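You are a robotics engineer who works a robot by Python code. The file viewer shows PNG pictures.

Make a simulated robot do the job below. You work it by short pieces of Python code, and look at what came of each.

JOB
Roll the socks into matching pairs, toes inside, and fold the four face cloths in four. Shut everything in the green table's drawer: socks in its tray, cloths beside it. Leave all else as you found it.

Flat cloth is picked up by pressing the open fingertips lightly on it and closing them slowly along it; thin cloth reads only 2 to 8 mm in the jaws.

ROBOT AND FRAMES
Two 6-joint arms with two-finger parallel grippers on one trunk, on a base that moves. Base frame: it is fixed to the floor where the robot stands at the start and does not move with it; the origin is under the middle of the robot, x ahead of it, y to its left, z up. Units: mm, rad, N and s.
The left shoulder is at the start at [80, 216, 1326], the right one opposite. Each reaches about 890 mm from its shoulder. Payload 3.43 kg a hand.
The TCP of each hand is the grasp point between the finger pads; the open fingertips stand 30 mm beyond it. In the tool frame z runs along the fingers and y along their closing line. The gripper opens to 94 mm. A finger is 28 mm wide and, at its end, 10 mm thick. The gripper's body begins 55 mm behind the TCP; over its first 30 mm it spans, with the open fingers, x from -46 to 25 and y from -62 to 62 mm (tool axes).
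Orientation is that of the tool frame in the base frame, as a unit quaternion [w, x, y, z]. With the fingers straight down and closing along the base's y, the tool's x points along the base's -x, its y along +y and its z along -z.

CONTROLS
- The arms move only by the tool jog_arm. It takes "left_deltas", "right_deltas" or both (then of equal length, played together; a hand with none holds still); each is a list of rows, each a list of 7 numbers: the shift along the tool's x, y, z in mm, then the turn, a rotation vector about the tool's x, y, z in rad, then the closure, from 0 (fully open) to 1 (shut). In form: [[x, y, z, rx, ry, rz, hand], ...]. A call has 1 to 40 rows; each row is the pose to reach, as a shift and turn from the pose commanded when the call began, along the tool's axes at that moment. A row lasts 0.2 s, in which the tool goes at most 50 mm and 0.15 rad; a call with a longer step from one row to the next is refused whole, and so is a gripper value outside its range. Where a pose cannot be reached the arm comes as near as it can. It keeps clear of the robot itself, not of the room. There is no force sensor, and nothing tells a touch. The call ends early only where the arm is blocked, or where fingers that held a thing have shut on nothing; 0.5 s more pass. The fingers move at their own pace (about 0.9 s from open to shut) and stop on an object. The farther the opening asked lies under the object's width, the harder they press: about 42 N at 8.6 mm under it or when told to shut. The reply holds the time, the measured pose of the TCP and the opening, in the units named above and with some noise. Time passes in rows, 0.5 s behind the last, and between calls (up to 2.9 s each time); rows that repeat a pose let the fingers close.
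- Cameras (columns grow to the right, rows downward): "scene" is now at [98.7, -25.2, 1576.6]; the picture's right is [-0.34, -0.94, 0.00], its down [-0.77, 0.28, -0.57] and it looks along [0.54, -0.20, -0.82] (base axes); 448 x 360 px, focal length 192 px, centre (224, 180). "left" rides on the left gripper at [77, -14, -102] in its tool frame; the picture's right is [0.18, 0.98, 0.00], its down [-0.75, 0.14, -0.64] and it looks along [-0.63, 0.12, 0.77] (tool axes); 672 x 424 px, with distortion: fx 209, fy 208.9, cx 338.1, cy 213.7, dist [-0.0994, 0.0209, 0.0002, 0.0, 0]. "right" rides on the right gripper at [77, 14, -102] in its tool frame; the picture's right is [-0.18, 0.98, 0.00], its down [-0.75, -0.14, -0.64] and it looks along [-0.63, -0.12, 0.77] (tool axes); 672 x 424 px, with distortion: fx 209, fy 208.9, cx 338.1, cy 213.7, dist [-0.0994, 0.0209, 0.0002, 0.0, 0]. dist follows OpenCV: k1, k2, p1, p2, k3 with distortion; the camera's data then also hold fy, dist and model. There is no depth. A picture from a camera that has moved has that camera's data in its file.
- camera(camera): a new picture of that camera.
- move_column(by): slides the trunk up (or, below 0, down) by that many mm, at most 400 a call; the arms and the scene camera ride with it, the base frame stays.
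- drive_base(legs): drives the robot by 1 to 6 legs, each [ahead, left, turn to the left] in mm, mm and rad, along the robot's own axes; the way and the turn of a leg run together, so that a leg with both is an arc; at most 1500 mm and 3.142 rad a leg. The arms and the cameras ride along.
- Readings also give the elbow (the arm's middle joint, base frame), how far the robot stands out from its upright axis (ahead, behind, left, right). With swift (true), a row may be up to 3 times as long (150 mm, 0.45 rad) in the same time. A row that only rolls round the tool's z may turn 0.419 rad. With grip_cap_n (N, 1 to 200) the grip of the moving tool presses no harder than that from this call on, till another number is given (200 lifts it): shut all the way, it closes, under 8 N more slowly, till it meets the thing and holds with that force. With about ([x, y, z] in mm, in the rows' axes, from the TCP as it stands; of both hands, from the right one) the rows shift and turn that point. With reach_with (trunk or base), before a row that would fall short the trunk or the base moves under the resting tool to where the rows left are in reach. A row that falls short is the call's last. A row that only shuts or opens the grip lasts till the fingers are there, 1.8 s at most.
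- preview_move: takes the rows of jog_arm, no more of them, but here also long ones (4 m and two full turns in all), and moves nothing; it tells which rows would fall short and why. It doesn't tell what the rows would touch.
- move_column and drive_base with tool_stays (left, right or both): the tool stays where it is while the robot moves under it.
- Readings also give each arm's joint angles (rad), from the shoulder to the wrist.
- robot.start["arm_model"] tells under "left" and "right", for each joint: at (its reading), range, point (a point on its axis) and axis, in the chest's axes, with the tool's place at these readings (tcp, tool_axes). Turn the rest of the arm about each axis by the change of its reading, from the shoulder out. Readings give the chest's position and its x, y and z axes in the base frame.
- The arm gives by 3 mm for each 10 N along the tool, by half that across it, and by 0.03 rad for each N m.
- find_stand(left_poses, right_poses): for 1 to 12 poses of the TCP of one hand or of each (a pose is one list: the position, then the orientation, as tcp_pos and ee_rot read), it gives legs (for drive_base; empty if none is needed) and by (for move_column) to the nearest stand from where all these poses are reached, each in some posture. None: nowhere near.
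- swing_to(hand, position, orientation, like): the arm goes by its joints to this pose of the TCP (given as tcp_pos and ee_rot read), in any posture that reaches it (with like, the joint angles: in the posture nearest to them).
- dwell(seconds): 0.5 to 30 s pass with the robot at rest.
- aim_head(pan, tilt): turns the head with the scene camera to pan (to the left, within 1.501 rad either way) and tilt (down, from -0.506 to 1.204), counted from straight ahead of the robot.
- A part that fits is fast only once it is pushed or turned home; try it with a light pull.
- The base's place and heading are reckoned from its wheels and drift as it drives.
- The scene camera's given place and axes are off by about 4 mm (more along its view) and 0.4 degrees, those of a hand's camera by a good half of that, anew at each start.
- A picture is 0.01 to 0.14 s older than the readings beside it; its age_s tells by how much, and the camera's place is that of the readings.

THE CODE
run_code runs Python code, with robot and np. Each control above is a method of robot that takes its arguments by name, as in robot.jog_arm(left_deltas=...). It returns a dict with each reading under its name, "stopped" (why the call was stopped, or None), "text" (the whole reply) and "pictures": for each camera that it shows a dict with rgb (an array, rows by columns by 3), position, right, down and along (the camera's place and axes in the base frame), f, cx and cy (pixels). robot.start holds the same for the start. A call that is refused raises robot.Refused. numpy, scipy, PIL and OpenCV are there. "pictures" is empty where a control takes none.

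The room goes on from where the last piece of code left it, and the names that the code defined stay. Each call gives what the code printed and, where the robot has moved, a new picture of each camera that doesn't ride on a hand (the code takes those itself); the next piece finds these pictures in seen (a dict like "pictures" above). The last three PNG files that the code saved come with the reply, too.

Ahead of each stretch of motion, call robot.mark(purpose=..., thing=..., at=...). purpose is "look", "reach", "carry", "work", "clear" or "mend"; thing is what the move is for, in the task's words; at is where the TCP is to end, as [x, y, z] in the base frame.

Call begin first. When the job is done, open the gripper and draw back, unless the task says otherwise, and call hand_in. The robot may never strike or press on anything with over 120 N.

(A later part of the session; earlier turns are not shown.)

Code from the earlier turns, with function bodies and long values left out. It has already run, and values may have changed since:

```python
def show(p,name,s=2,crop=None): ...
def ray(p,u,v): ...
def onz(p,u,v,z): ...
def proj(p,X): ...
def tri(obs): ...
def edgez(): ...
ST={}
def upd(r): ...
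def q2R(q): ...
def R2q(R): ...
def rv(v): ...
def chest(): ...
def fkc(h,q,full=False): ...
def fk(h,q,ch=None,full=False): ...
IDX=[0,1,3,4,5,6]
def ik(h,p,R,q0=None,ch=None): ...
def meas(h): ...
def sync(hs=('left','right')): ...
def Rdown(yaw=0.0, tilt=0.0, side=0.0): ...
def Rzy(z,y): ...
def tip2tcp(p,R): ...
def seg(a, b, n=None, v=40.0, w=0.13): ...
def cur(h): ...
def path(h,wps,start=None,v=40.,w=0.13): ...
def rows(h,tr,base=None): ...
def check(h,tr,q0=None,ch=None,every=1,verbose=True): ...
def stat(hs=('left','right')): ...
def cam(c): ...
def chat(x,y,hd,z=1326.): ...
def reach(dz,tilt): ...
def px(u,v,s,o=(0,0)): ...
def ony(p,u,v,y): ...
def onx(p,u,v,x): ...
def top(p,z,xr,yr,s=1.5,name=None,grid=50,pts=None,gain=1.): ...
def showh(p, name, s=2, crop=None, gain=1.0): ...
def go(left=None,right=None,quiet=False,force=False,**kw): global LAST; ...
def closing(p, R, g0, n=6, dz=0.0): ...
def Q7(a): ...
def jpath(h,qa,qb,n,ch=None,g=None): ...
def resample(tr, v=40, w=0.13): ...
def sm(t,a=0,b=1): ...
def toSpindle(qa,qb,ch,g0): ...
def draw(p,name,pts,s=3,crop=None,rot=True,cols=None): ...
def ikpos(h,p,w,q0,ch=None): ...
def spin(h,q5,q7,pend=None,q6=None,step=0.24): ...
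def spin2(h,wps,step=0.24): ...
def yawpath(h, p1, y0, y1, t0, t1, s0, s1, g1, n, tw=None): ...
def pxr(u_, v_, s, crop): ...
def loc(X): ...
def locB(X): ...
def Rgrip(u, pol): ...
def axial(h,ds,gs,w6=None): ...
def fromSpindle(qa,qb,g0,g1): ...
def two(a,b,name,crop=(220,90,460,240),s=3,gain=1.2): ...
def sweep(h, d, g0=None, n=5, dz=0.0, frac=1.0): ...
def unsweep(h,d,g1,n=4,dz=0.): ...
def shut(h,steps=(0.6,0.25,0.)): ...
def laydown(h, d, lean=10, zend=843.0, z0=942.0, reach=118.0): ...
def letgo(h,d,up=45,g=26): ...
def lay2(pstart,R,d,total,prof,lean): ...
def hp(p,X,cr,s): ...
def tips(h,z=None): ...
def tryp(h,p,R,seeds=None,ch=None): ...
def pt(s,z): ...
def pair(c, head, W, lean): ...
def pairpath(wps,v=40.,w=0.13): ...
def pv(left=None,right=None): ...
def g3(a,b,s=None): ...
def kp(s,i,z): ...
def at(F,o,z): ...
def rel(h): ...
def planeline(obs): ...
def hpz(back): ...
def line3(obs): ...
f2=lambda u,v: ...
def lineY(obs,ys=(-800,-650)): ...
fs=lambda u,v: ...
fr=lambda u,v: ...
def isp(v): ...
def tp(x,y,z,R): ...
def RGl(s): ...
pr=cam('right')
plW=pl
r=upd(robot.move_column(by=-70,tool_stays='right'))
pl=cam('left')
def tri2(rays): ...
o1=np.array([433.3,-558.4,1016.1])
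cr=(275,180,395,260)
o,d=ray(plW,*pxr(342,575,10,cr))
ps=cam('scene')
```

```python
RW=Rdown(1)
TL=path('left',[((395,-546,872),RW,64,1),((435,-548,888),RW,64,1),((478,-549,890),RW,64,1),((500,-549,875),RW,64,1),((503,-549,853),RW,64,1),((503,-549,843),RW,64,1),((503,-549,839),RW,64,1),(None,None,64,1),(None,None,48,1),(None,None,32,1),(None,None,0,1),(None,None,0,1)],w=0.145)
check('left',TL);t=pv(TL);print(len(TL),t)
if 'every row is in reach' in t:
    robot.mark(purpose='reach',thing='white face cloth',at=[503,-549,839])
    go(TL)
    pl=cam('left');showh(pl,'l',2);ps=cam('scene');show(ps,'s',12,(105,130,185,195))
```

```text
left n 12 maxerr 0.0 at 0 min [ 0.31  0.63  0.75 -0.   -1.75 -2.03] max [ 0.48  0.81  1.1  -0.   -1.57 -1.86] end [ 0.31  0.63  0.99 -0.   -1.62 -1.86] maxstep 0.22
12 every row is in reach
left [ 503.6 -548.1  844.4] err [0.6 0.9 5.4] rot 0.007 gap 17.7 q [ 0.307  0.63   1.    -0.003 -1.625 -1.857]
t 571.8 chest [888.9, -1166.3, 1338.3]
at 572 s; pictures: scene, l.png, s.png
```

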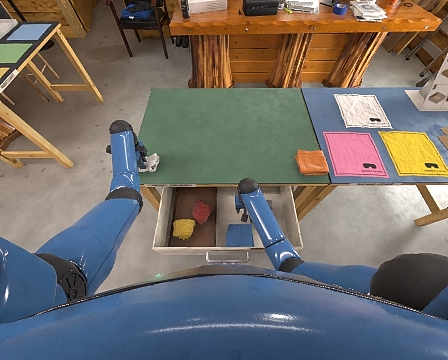

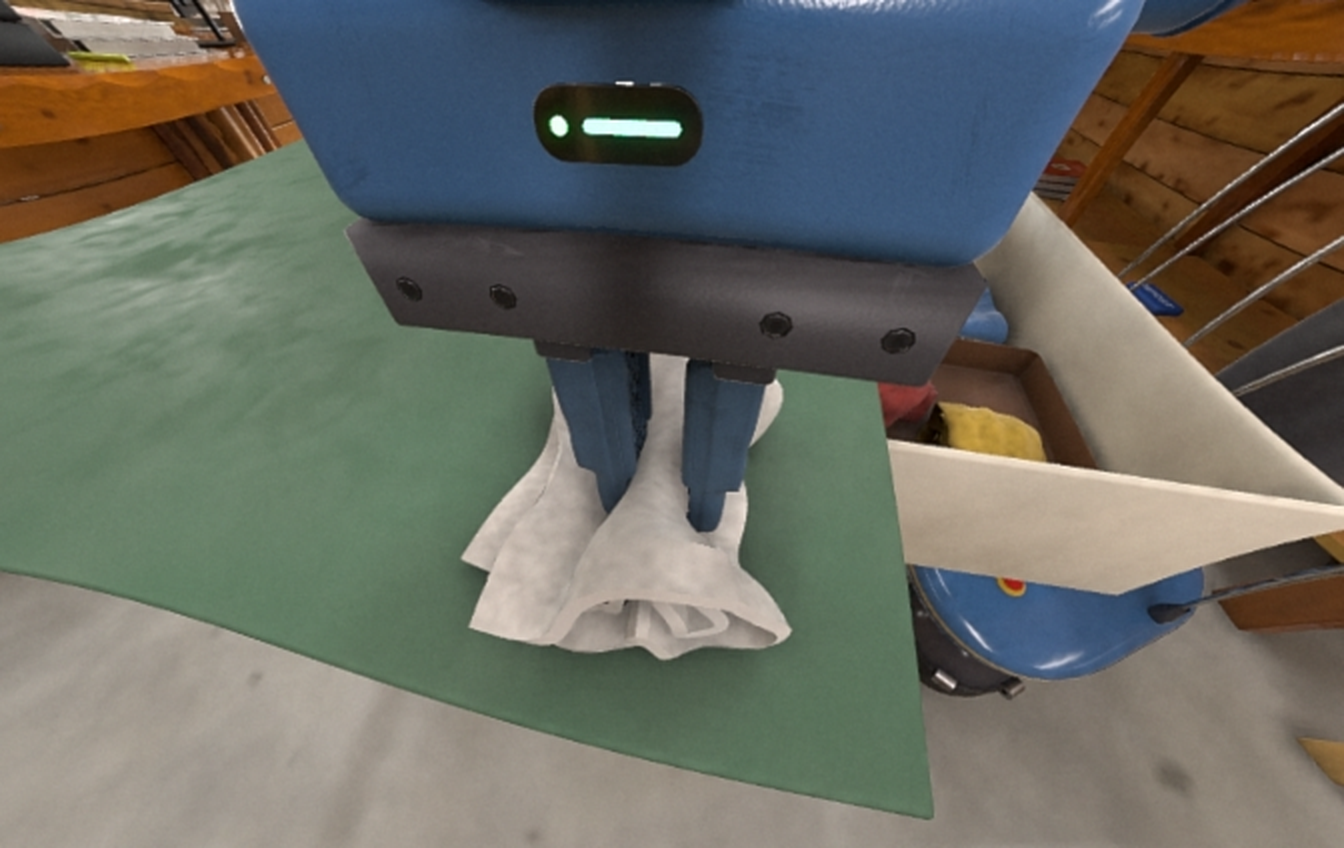

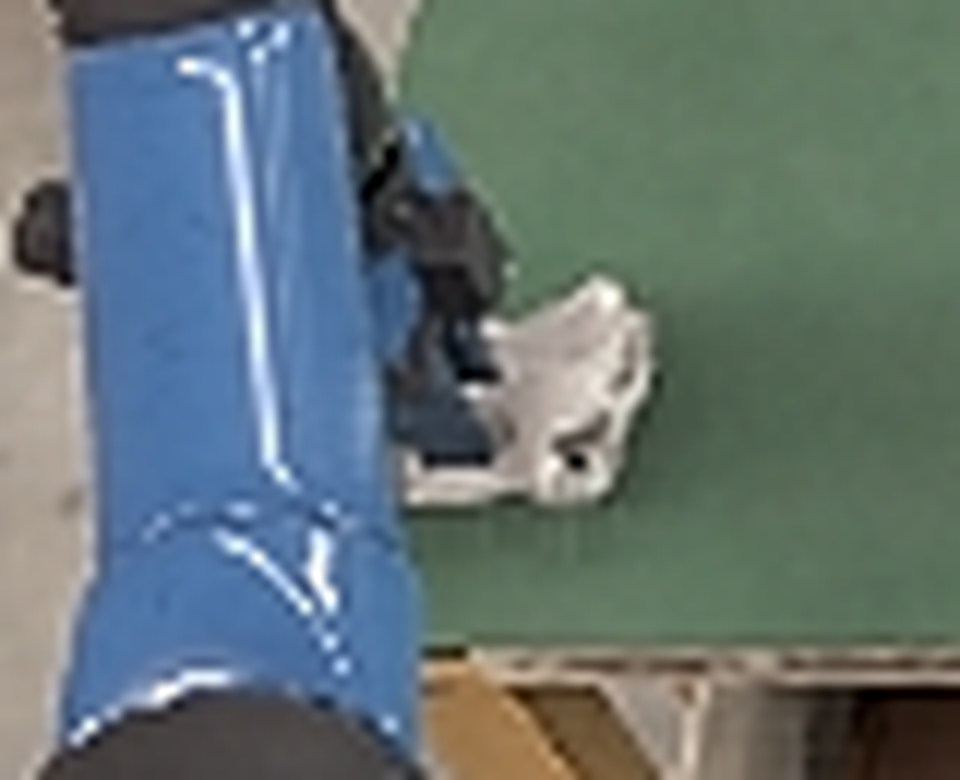

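```python
robot.mark(purpose='carry',thing='white face cloth',at=[937,-705,654])
TL=path('left',[((504,-549,856),RW,0,1),((510,-552,878),RW,0,1),((530,-562,892),Rdown(6),0,1)],w=0.145)
TR=path('right',[((1000,-735,782),Rdown(92,0,-2),60,1),((1032,-730,818),Rdown(92,0,-1),62,1),((1072,-720,845),Rdown(92),64,1)],w=0.145)
check('left',TL);check('right',TR);t=pv(TL,TR);print(len(TL),t)
if 'every row is in reach' in t:
    go(TL,TR)
    pl=cam('left');showh(pl,'l',2);ps=cam('scene');show(ps,'s',12,(115,125,195,190));pr=cam('right');showh(pr,'r',2)
```

```text
left n 3 maxerr 0.0 at 2 min [ 0.27  0.57  1.04  0.   -1.82 -1.86] max [ 0.31  0.63  1.25  0.   -1.67 -1.73] end [ 0.27  0.57  1.25  0.   -1.82 -1.73] maxstep 0.12
right n 3 maxerr 0.0 at 0 min [-0.31  0.03  1.68 -0.03 -1.91  0.05] max [-0.09  0.05  1.86 -0.   -1.73  0.27] end [-0.09  0.05  1.86 -0.   -1.91  0.05] maxstep 0.12
3 every row is in reach
left [ 530.  -563.3  891.6] err [ 0.  -1.3 -0.4] rot 0.007 gap 17.1 q [ 0.269  0.56   1.271 -0.002 -1.829 -1.74 ]
right [1072.7 -720.5  845.1] err [ 0.7 -0.5  0.1] rot 0.004 gap 63.9 q [-0.087  0.049  1.864  0.    -1.913  0.054]
t 573.5 chest [888.1, -1165.0, 1338.4]
at 574 s; pictures: scene, l.png, s.png, r.png
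```

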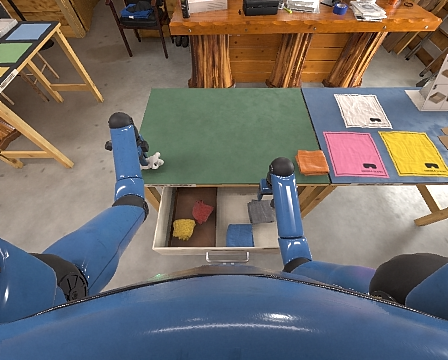

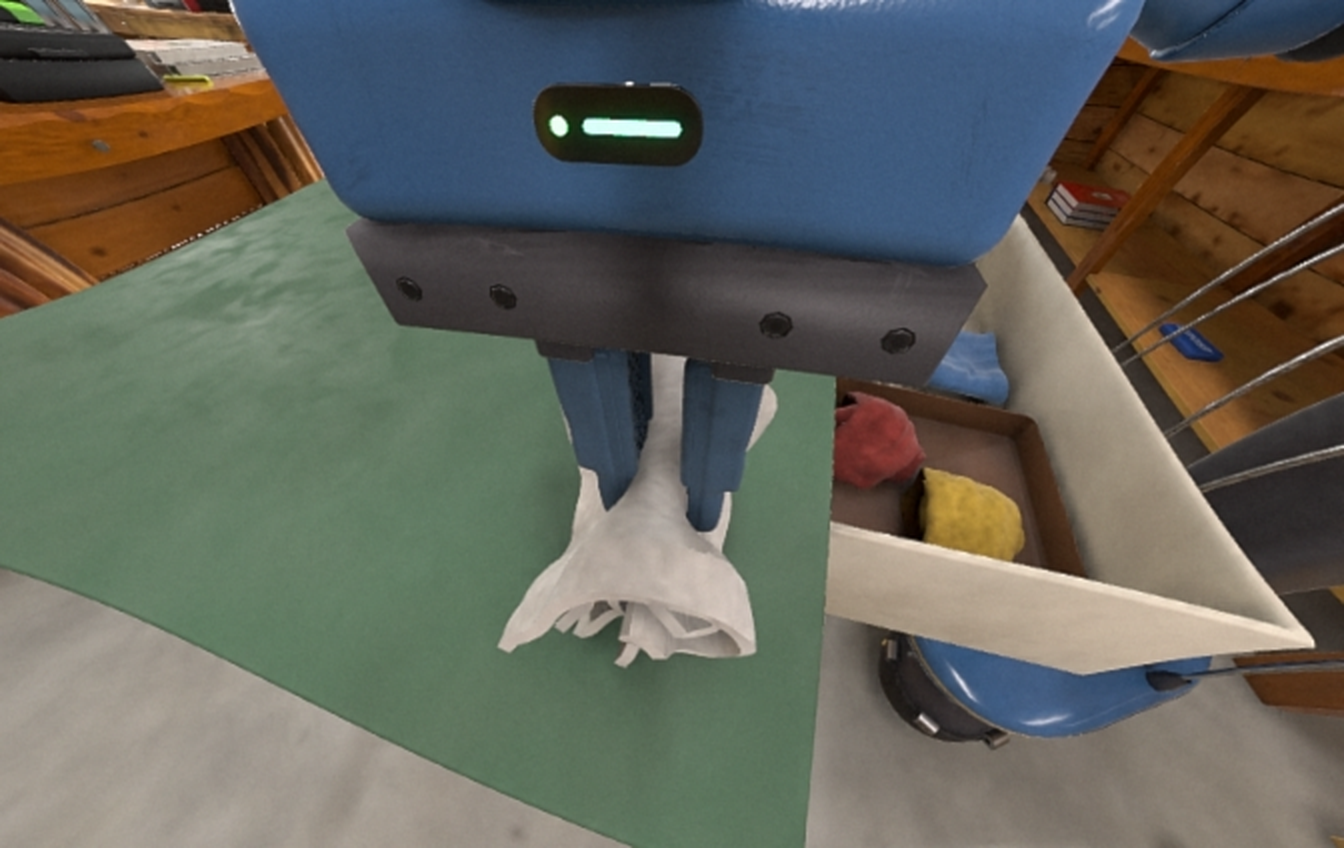

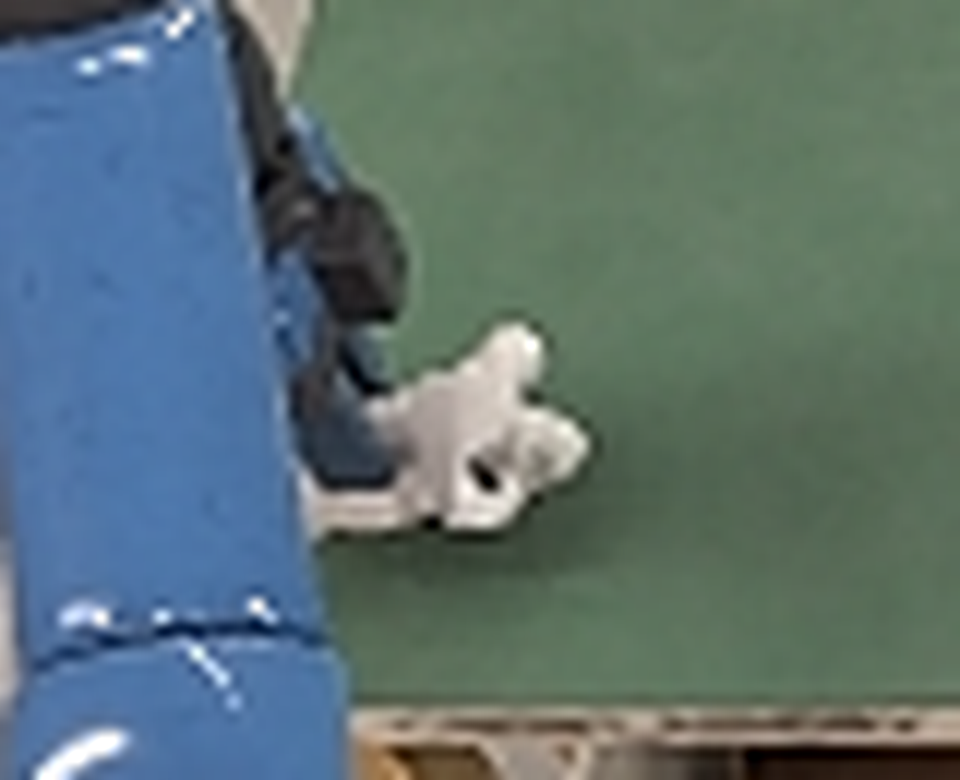

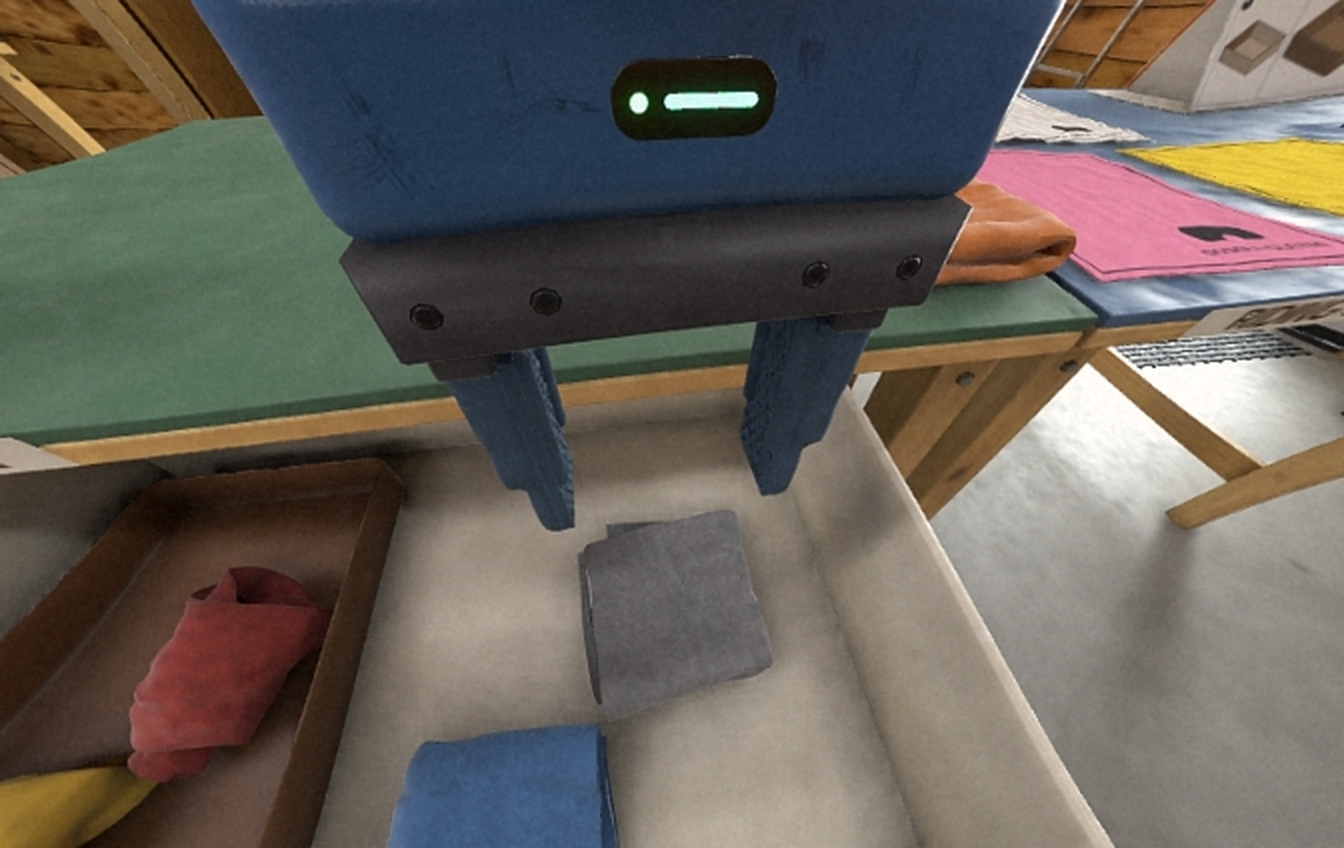

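```python
TL=path('left',[((700,-645,888),Rdown(42),0),((850,-708,868),Rdown(76,0,3),0),((900,-716,810),Rdown(88,0,9),0),((908,-710,750),Rdown(90,0,14),0),((910,-706,718),Rdown(90,0,15),0)],w=0.145)
TR=path('right',[((1120,-712,864),Rdown(92),64),((1185,-700,878),Rdown(92),64)],w=0.145)
check('left',TL);check('right',TR);t=pv(TL,TR);print(len(TL),t)
if 'every row is in reach' in t:
    go(TL,TR)
    pl=cam('left');showh(pl,'l',2);ps=cam('scene');show(ps,'s',8,(170,165,300,260));pr=cam('right');showh(pr,'r',2)
```

```text
left n 15 maxerr 0.0 at 14 min [-0.65  0.2   0.96 -0.21 -1.98 -1.55] max [ 0.21  0.49  1.76 -0.   -1.52  0.68] end [-0.65  0.4   0.96 -0.21 -1.52  0.68] maxstep 0.20
right n 4 maxerr 0.0 at 2 min [-0.02  0.07  1.85  0.   -2.   -0.24] max [ 0.2   0.15  1.88  0.   -1.94 -0.01] end [ 0.2   0.15  1.85  0.   -2.   -0.24] maxstep 0.08
15 every row is in reach
left [ 909.3 -707.1  718.4] err [-0.7 -1.1  0.4] rot 0.012 gap 16.5 q [-0.649  0.389  0.979 -0.201 -1.525  0.668]
right [1185.4 -700.2  877.9] err [ 0.4 -0.2 -0.1] rot 0.004 gap 63.9 q [ 0.206  0.147  1.85   0.    -1.997 -0.239]
t 577.3 chest [887.9, -1165.4, 1338.4]
at 580 s; pictures: scene, l.png, s.png, r.png
```

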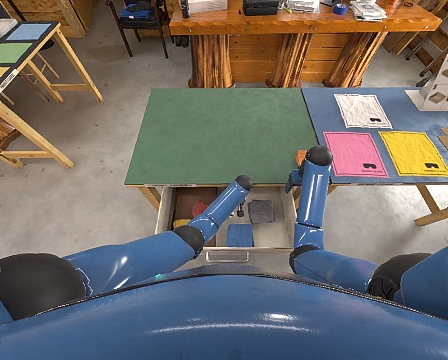

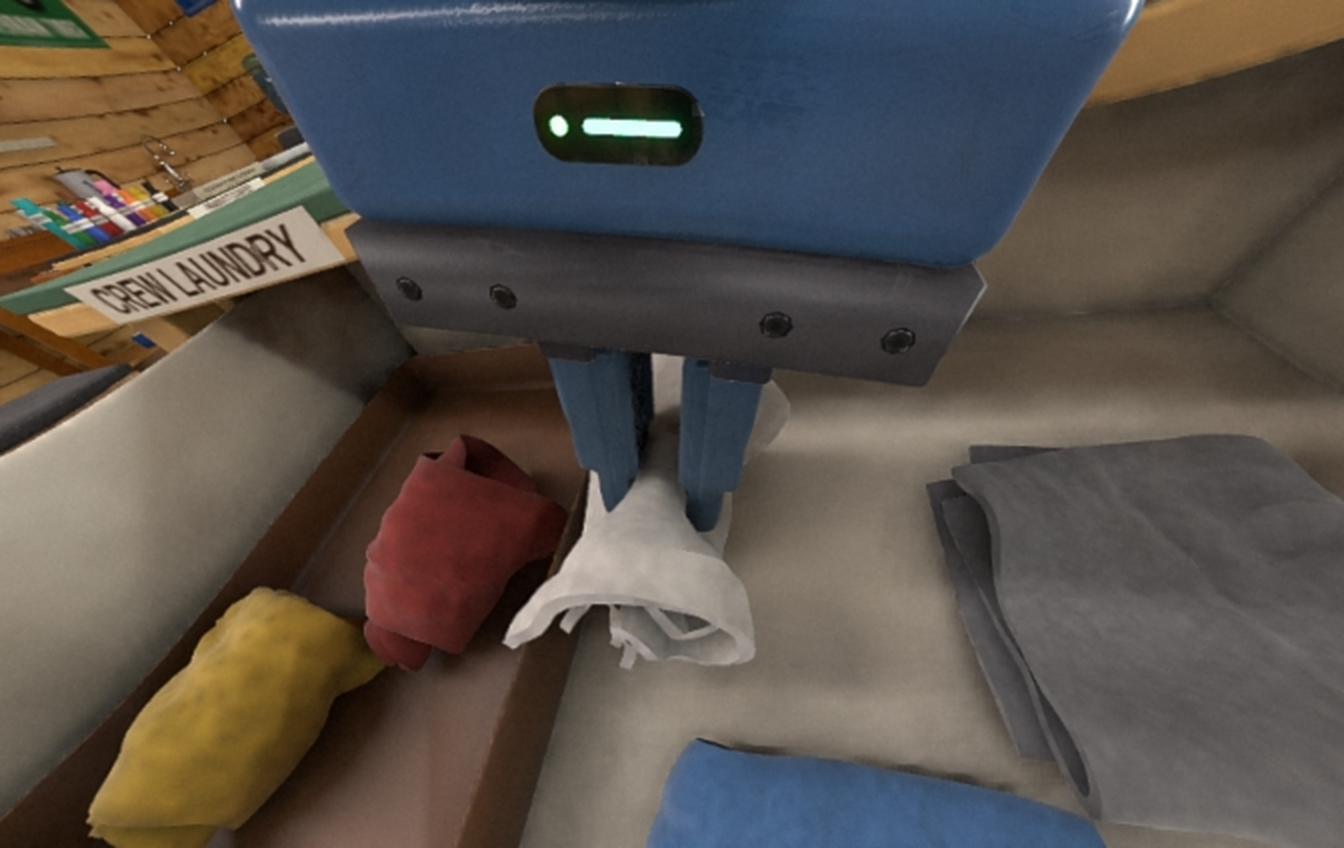

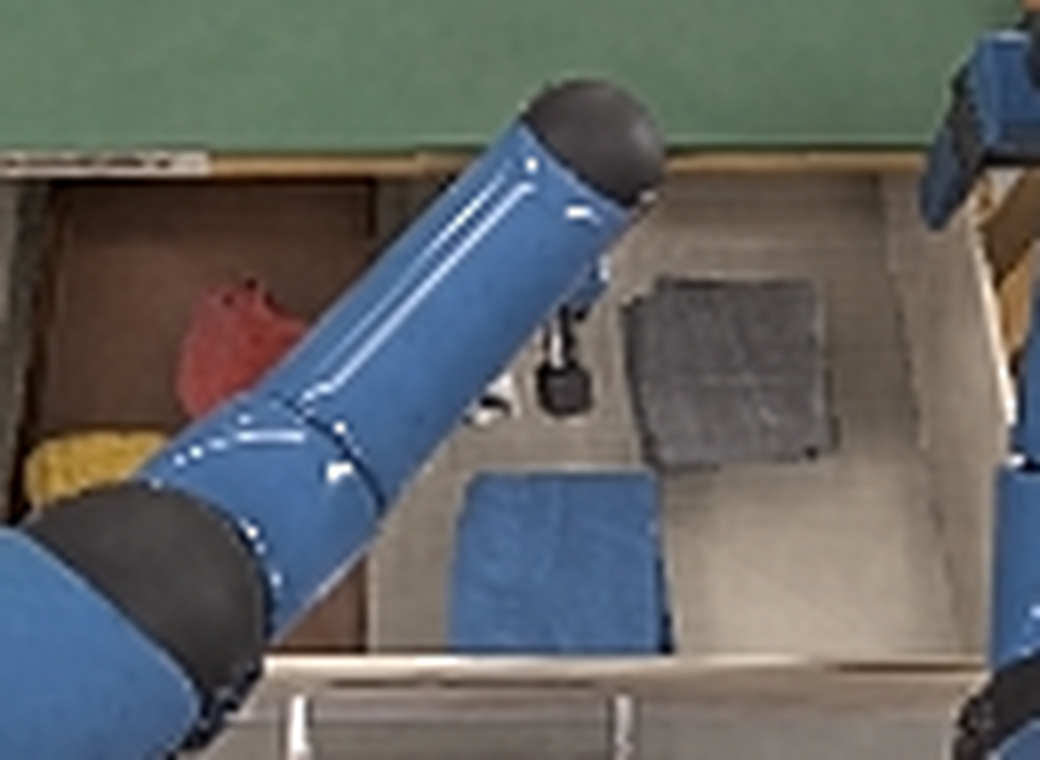

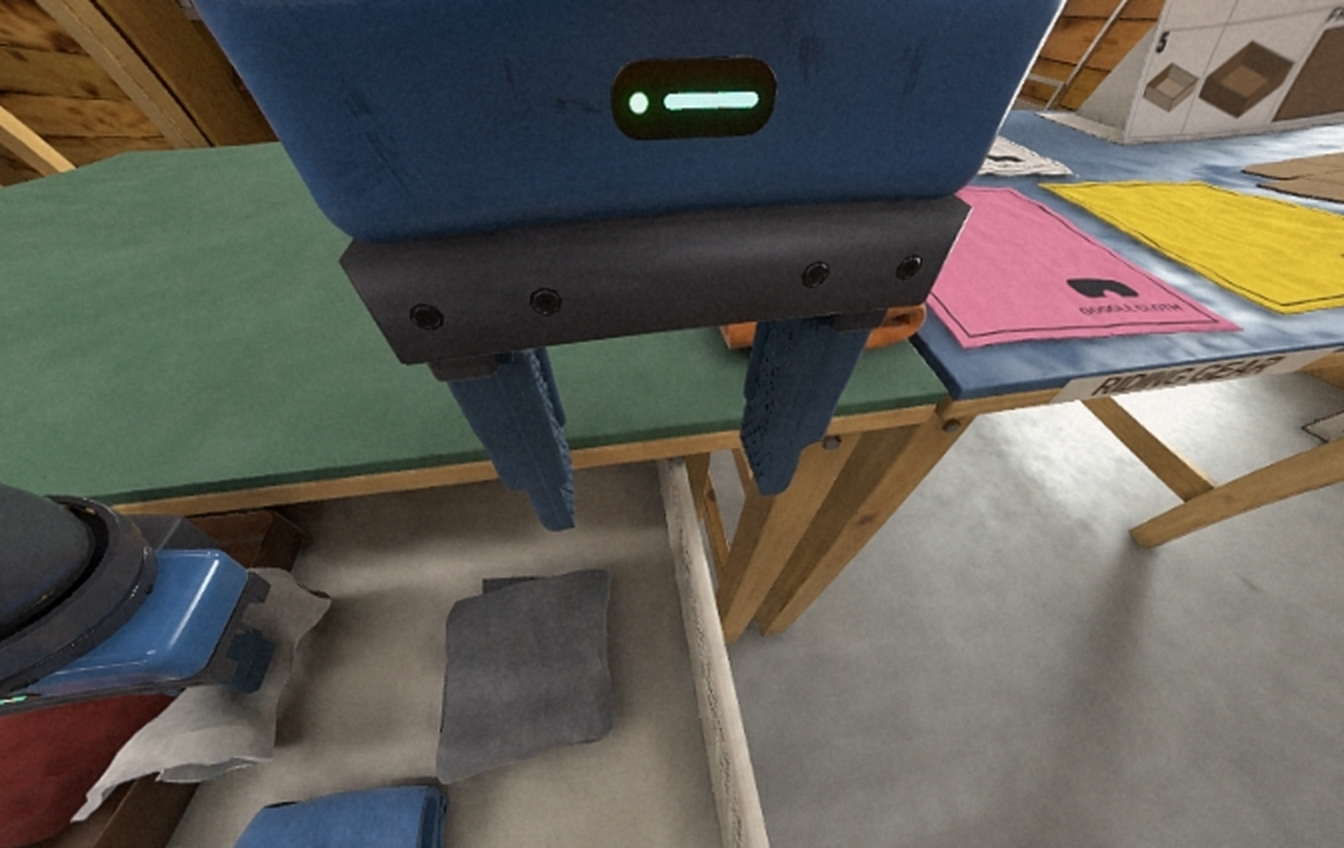

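```python
TL=path('left',[((913,-705,702),Rdown(90,0,15),0,1),((924,-705,686),Rdown(90,0,14),0,1),((937,-705,673),Rdown(90,0,11),0,1),((946,-705,663),Rdown(90,0,6),0,1),((950,-705,655),Rdown(90,0,1),0,1)],w=0.145)
check('left',TL);t=pv(TL);print(len(TL),t)
if 'every row is in reach' in t:
    go(TL)
    pl=cam('left');showh(pl,'l',2,gain=1.2);pr=cam('right');showh(pr,'r',5,(400,0,640,180),gain=1.4)
```

```text
left n 5 maxerr 0.0 at 2 min [-0.67  0.43  0.56 -0.21 -1.45  0.64] max [-0.63  0.54  0.85 -0.02 -1.1   0.73] end [-0.63  0.51  0.58 -0.02 -1.1   0.64] maxstep 0.15
5 every row is in reach
left [ 949.3 -705.4  660.1] err [-0.7 -0.4  5.1] rot 0.019 gap 16.5 q [-0.641  0.503  0.606 -0.033 -1.129  0.654]
t 582.1 chest [886.9, -1167.3, 1338.6]
at 582 s; pictures: scene, l.png, r.png
```

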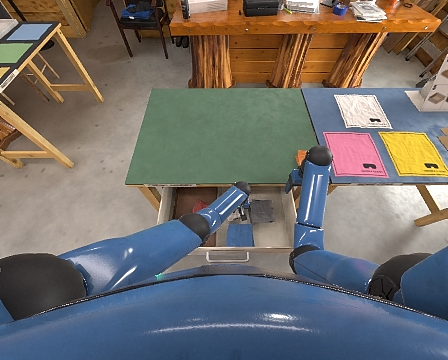

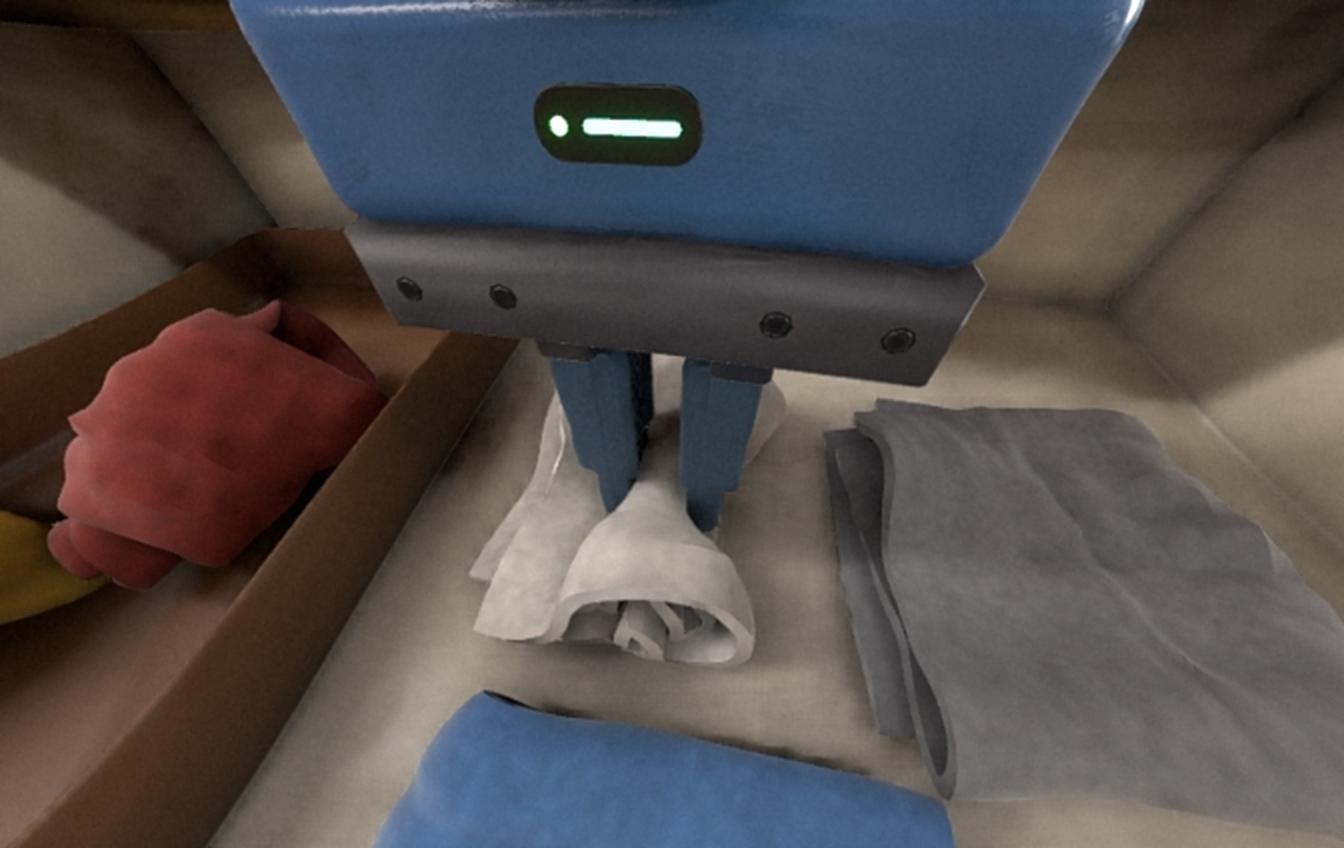

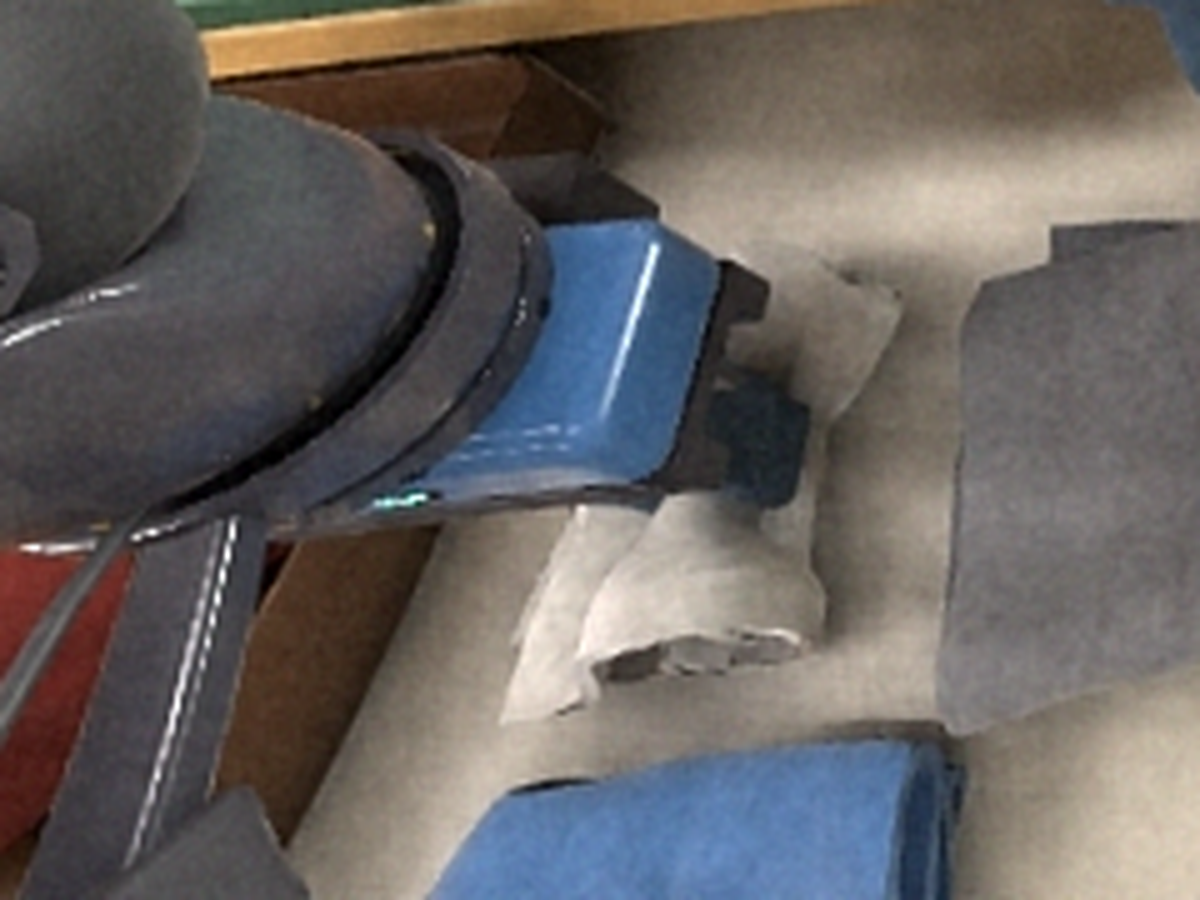

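```python
showh(pl,'l',8,(280,80,450,180),gain=1.5)
```

```text
at 582 s; pictures: l.png
```

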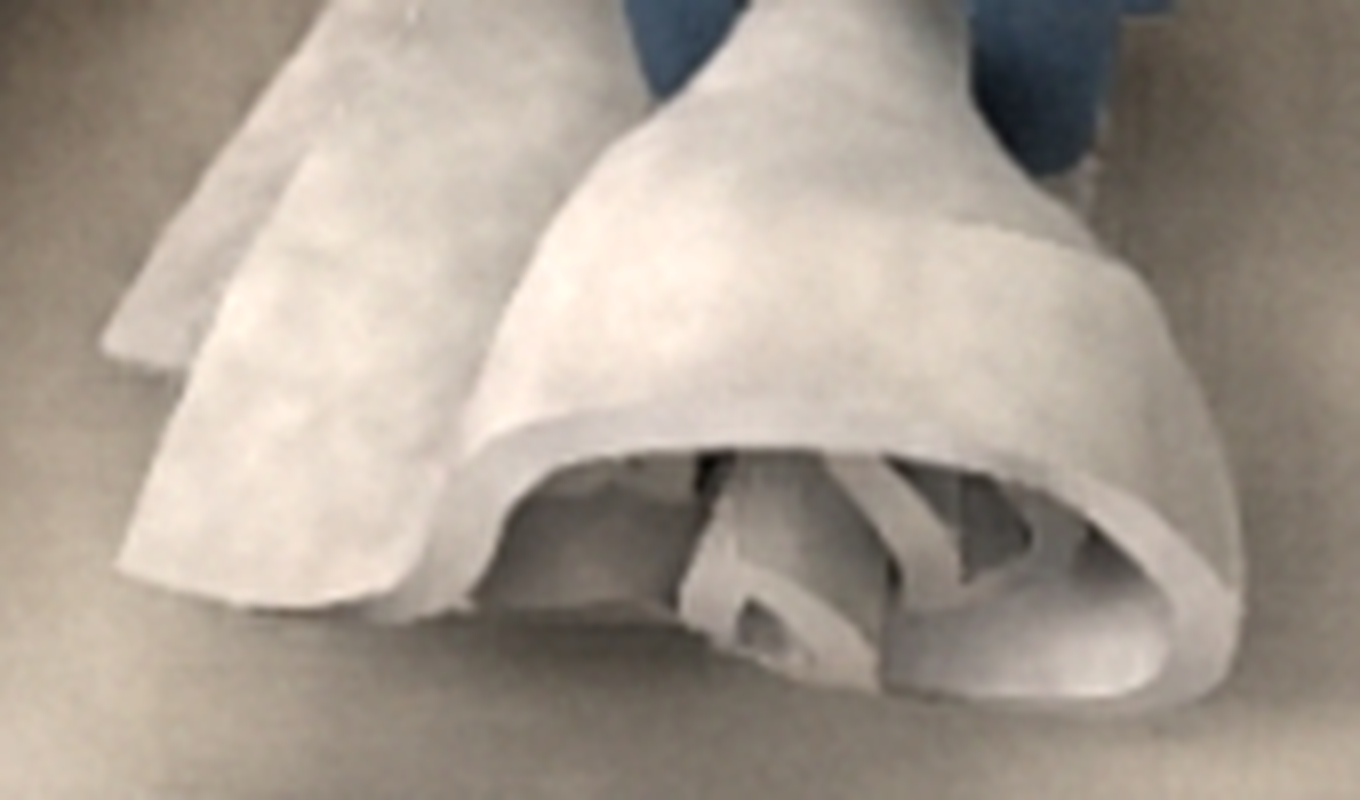

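```python
R9=Rdown(90)
robot.mark(purpose='clear',thing='white face cloth',at=[930,-720,740])
TL=path('left',[((948,-705,657),R9,28,1),((946,-705,656),R9,40,1),((944,-705,654),R9,52,1),((943,-705,653),R9,64,1),((943,-705,653),R9,64,1)],w=0.145)
go(TL)
pl=cam('left');showh(pl,'l',2,gain=1.3)
```

```text
left [ 944.7 -704.5  655.8] err [1.7 0.5 2.8] rot 0.005 gap 64.2 q [-0.618  0.469  0.653  0.    -1.119  0.62 ]
t 583.2 chest [888.5, -1165.9, 1338.3]
at 583 s; pictures: scene, l.png
```

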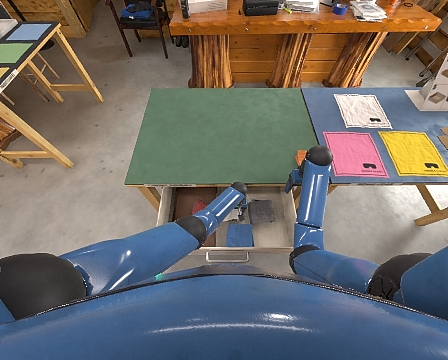

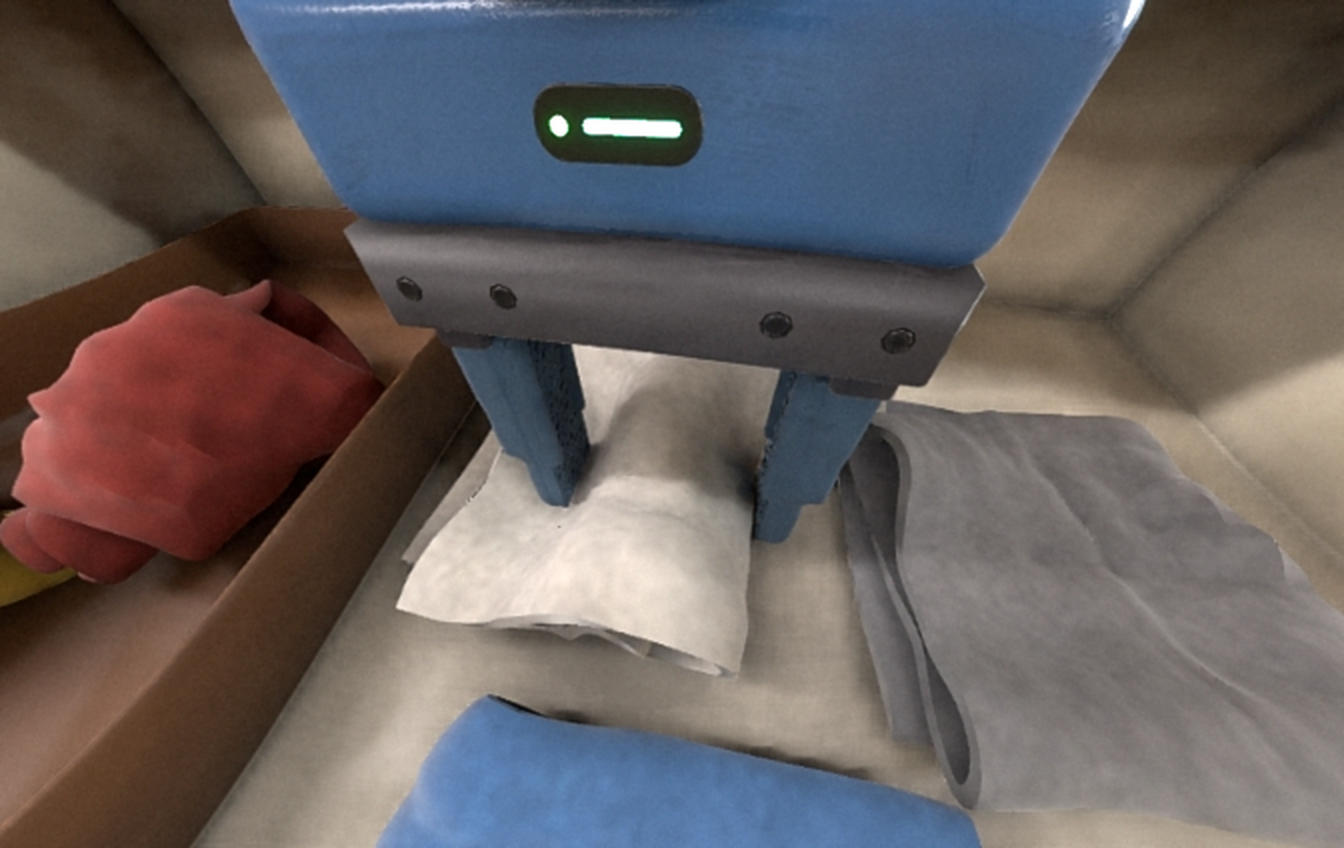

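```python
TL=path('left',[((943,-705,668),R9,64,1),((941,-708,700),R9,64,1),((930,-722,740),R9,64,1)],w=0.145)
go(TL)
pl=cam('left');showh(pl,'l',2,gain=1.3);top(pl,620,(820,1060),(-810,-600),4,'tl',gain=1.3);pr=cam('right');showh(pr,'r',5,(400,0,640,180),gain=1.4)
```

```text
left [ 929.4 -722.8  739.7] err [-0.6 -0.8 -0.3] rot 0.003 gap 64.2 q [-0.614  0.257  1.267  0.002 -1.522  0.614]
t 584.4 chest [888.5, -1164.5, 1338.3]
at 584 s; pictures: scene, l.png, tl.png, r.png
```

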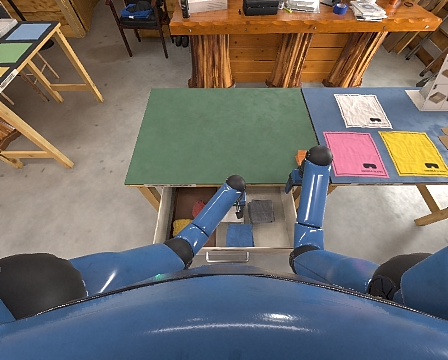

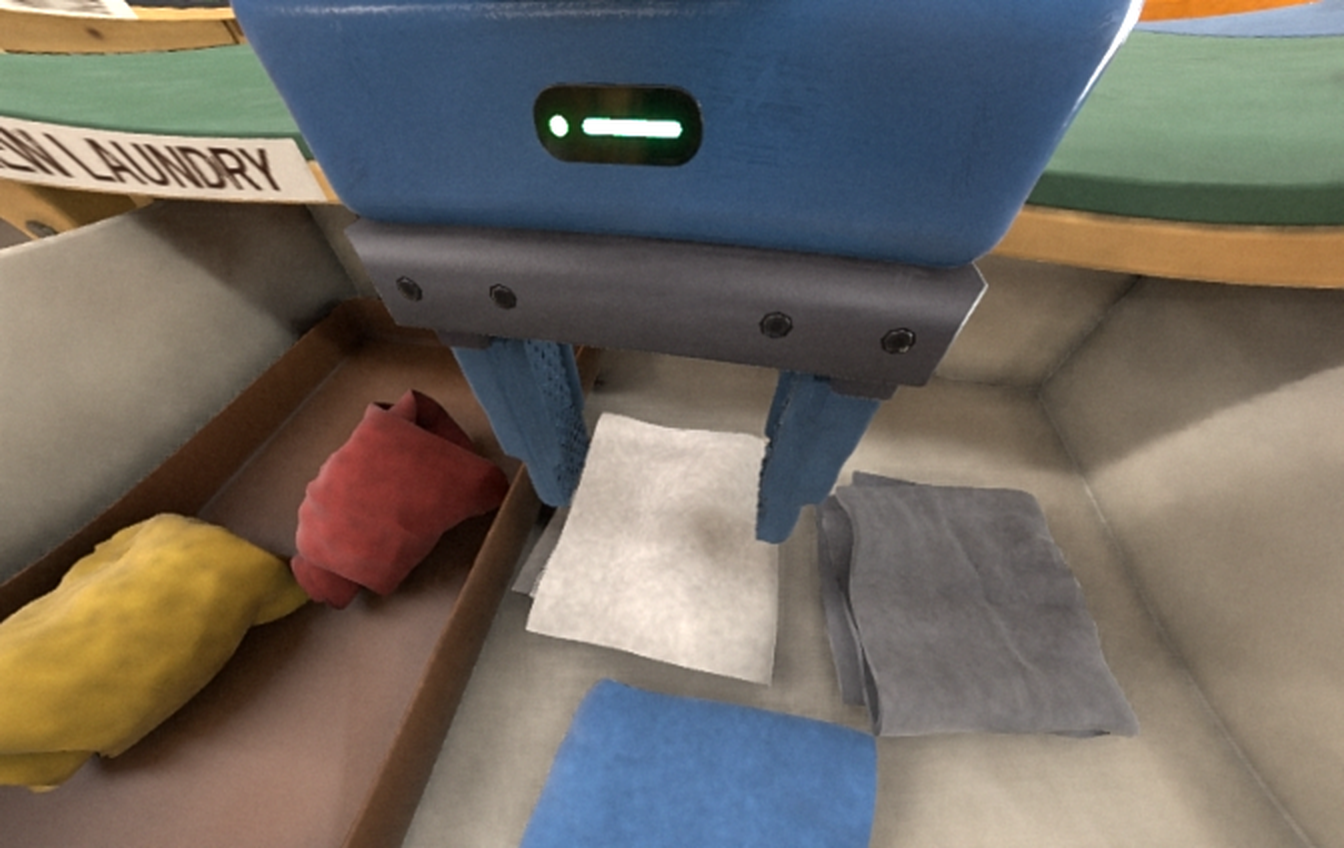

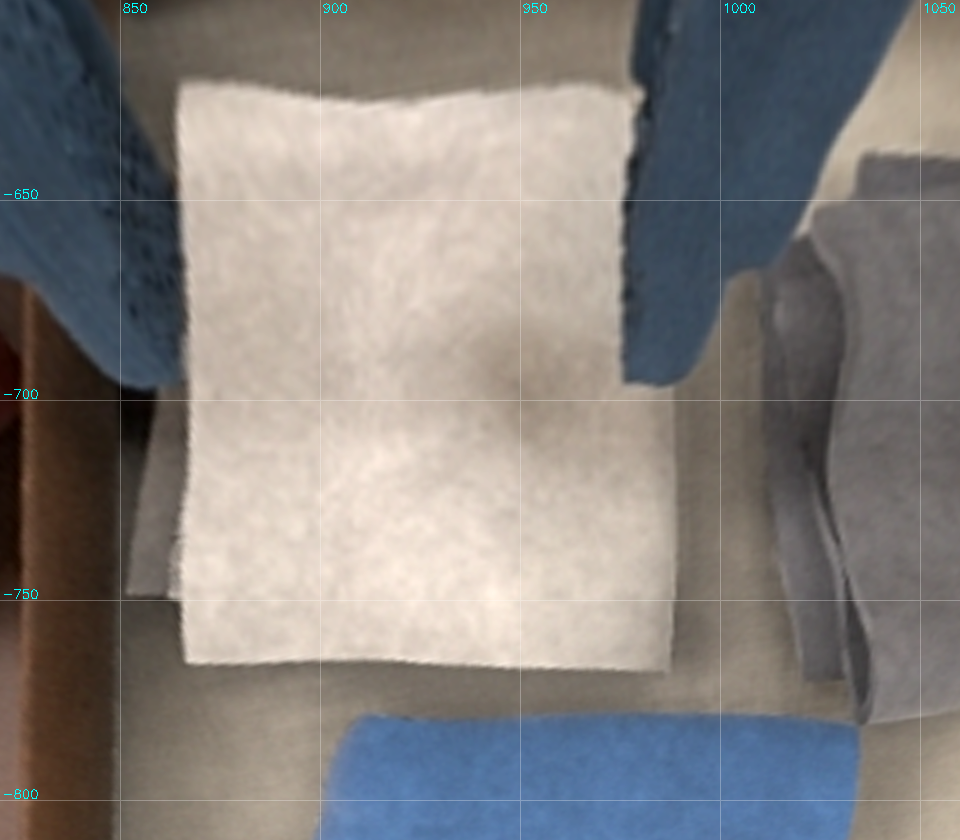

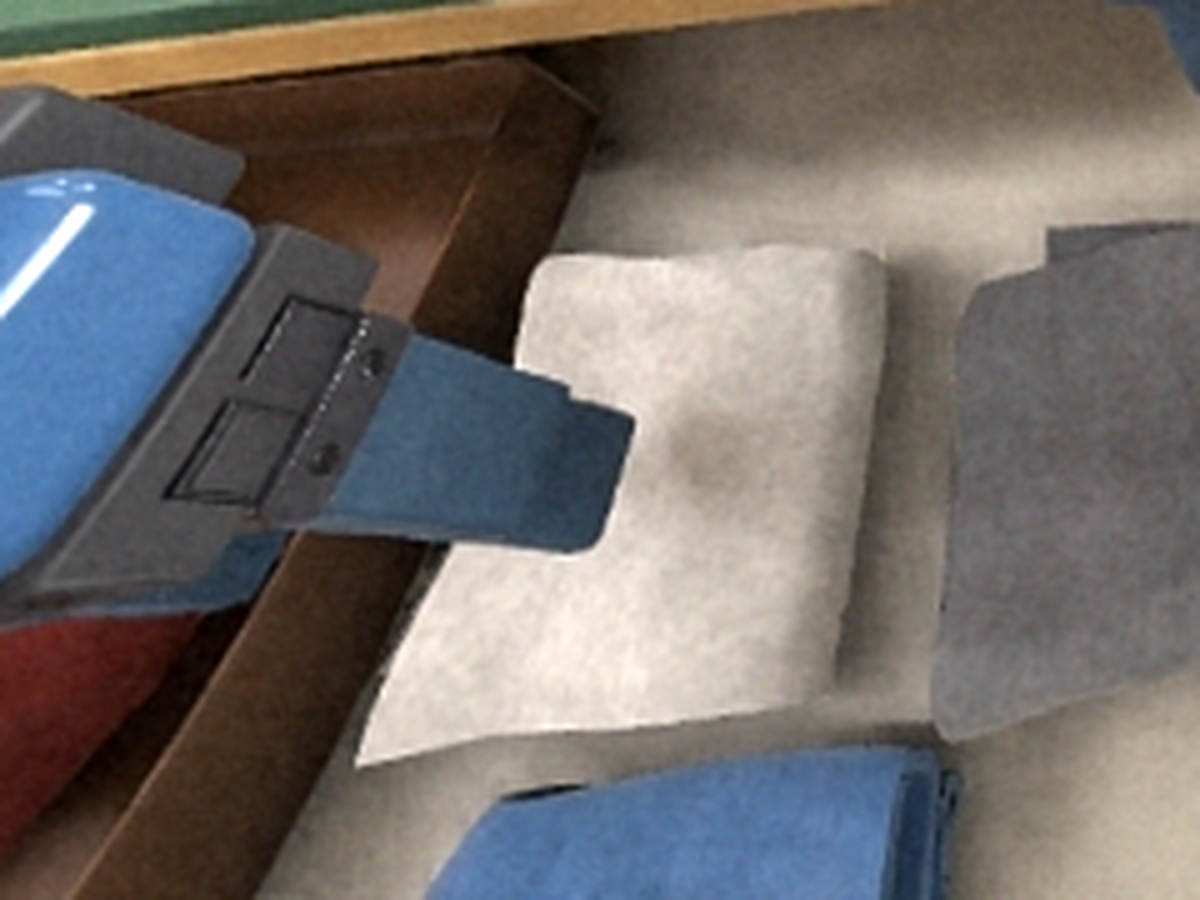

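```python
c0,C0=chest();qL=np.array(ST['left_joint angles'],float)
def tst(x,ys,tilts,z,yaw=90,dy=0,mode='t'):
    ch=(c0+np.array([0,dy,0]),C0);q=qL.copy();out=[]
    for y,t in zip(ys,tilts):
        R=Rdown(yaw,t,0) if mode=='t' else Rdown(0,0,t)
        q,e=ik('left',tp(x,y,z,R),R,q,ch);out.append('%.0f:%s'%(e,q[IDX].round(1)))
    print(x,dy,mode,*out)
tst(760,[-945,-860,-780,-700,-645],[5,15,25,35,40],715)
tst(760,[-945,-860,-780,-700,-645],[5,15,25,35,40],715,mode='s')
tst(850,[-975,-890,-810,-730,-675],[10,18,25,30,32],665,dy=-70)
tst(850,[-975,-890,-810,-730,-675],[10,18,25,30,32],665,dy=-70,mode='s')
```

```text
760 0 t 0:[-0.6 -0.6  2.1 -0.1 -1.4  0.6] 0:[-0.5 -0.5  2.  -0.1 -1.3  0.5] 0:[-0.4 -0.4  1.9 -0.2 -1.1  0.5] 0:[-0.3 -0.2  1.7 -0.2 -0.9  0.4] 0:[-0.3 -0.1  1.6 -0.3 -0.8  0.4]
760 0 s 0:[-0.6 -0.6  2.1 -0.1 -1.4 -0.9] 0:[-0.5 -0.5  2.  -0.1 -1.3 -1.1] 0:[-0.4 -0.4  1.9 -0.2 -1.1 -1.1] 0:[-0.3 -0.2  1.7 -0.2 -0.9 -1.1] 0:[-0.3 -0.1  1.6 -0.3 -0.8 -1.1]
850 -70 t 0:[-0.9 -0.3  1.7 -0.1 -1.3  0.9] 0:[-0.7 -0.2  1.6 -0.2 -1.2  0.8] 0:[-0.6 -0.1  1.5 -0.3 -1.   0.7] 0:[-0.5  0.   1.3 -0.3 -0.9  0.7] 0:[-0.5  0.2  1.1 -0.3 -0.8  0.6]
850 -70 s 0:[-0.9 -0.3  1.7 -0.1 -1.3 -0.6] 0:[-0.7 -0.2  1.6 -0.2 -1.2 -0.8] 0:[-0.6 -0.1  1.5 -0.3 -1.  -0.8] 0:[-0.5  0.   1.3 -0.3 -0.9 -0.9] 0:[-0.5  0.2  1.1 -0.3 -0.8 -0.9]
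at 584 s; pictures: none, as the robot has not moved
```

```python
robot.mark(purpose='reach',thing='orange face cloth',at=[1305,-535,839])
TR=path('right',[((1240,-640,895),Rdown(91),64),((1300,-560,912),Rdown(90),64)],w=0.145)
TL=path('left',[((895,-775,775),Rdown(90,6),40),((840,-840,795),Rdown(90,13),0)],w=0.145)
check('left',TL);check('right',TR);t=pv(TL,TR);print(len(TL),len(TR),t)
if 'every row is in reach' in t:
    go(TL,TR)
    pl=cam('left');pr=cam('right');showh(pl,'l',2,gain=1.2);showh(pr,'r',2);top(pr,815,(1190,1430),(-660,-420),4,'tr')
```

```text
left n 5 maxerr 0.0 at 0 min [-0.7  -0.27  1.48 -0.15 -1.61  0.63] max [-0.63  0.13  2.   -0.03 -1.56  0.69] end [-0.7  -0.27  2.   -0.15 -1.56  0.69] maxstep 0.19
right n 6 maxerr 0.0 at 5 min [ 0.24  0.21  1.2  -0.   -1.99 -0.36] max [ 0.35  0.64  1.78 -0.   -1.84 -0.27] end [ 0.35  0.64  1.2  -0.   -1.84 -0.36] maxstep 0.16
5 6 every row is in reach
left [ 839.4 -841.2  795.4] err [-0.6 -1.2  0.4] rot 0.007 gap 0.0 q [-0.696 -0.269  2.005 -0.141 -1.567  0.684]
right [1300.6 -560.4  911.7] err [ 0.6 -0.4 -0.3] rot 0.006 gap 63.9 q [ 0.354  0.635  1.204  0.    -1.838 -0.363]
t 586.2 chest [888.3, -1165.3, 1338.3]
at 586 s; pictures: scene, l.png, r.png, tr.png
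```

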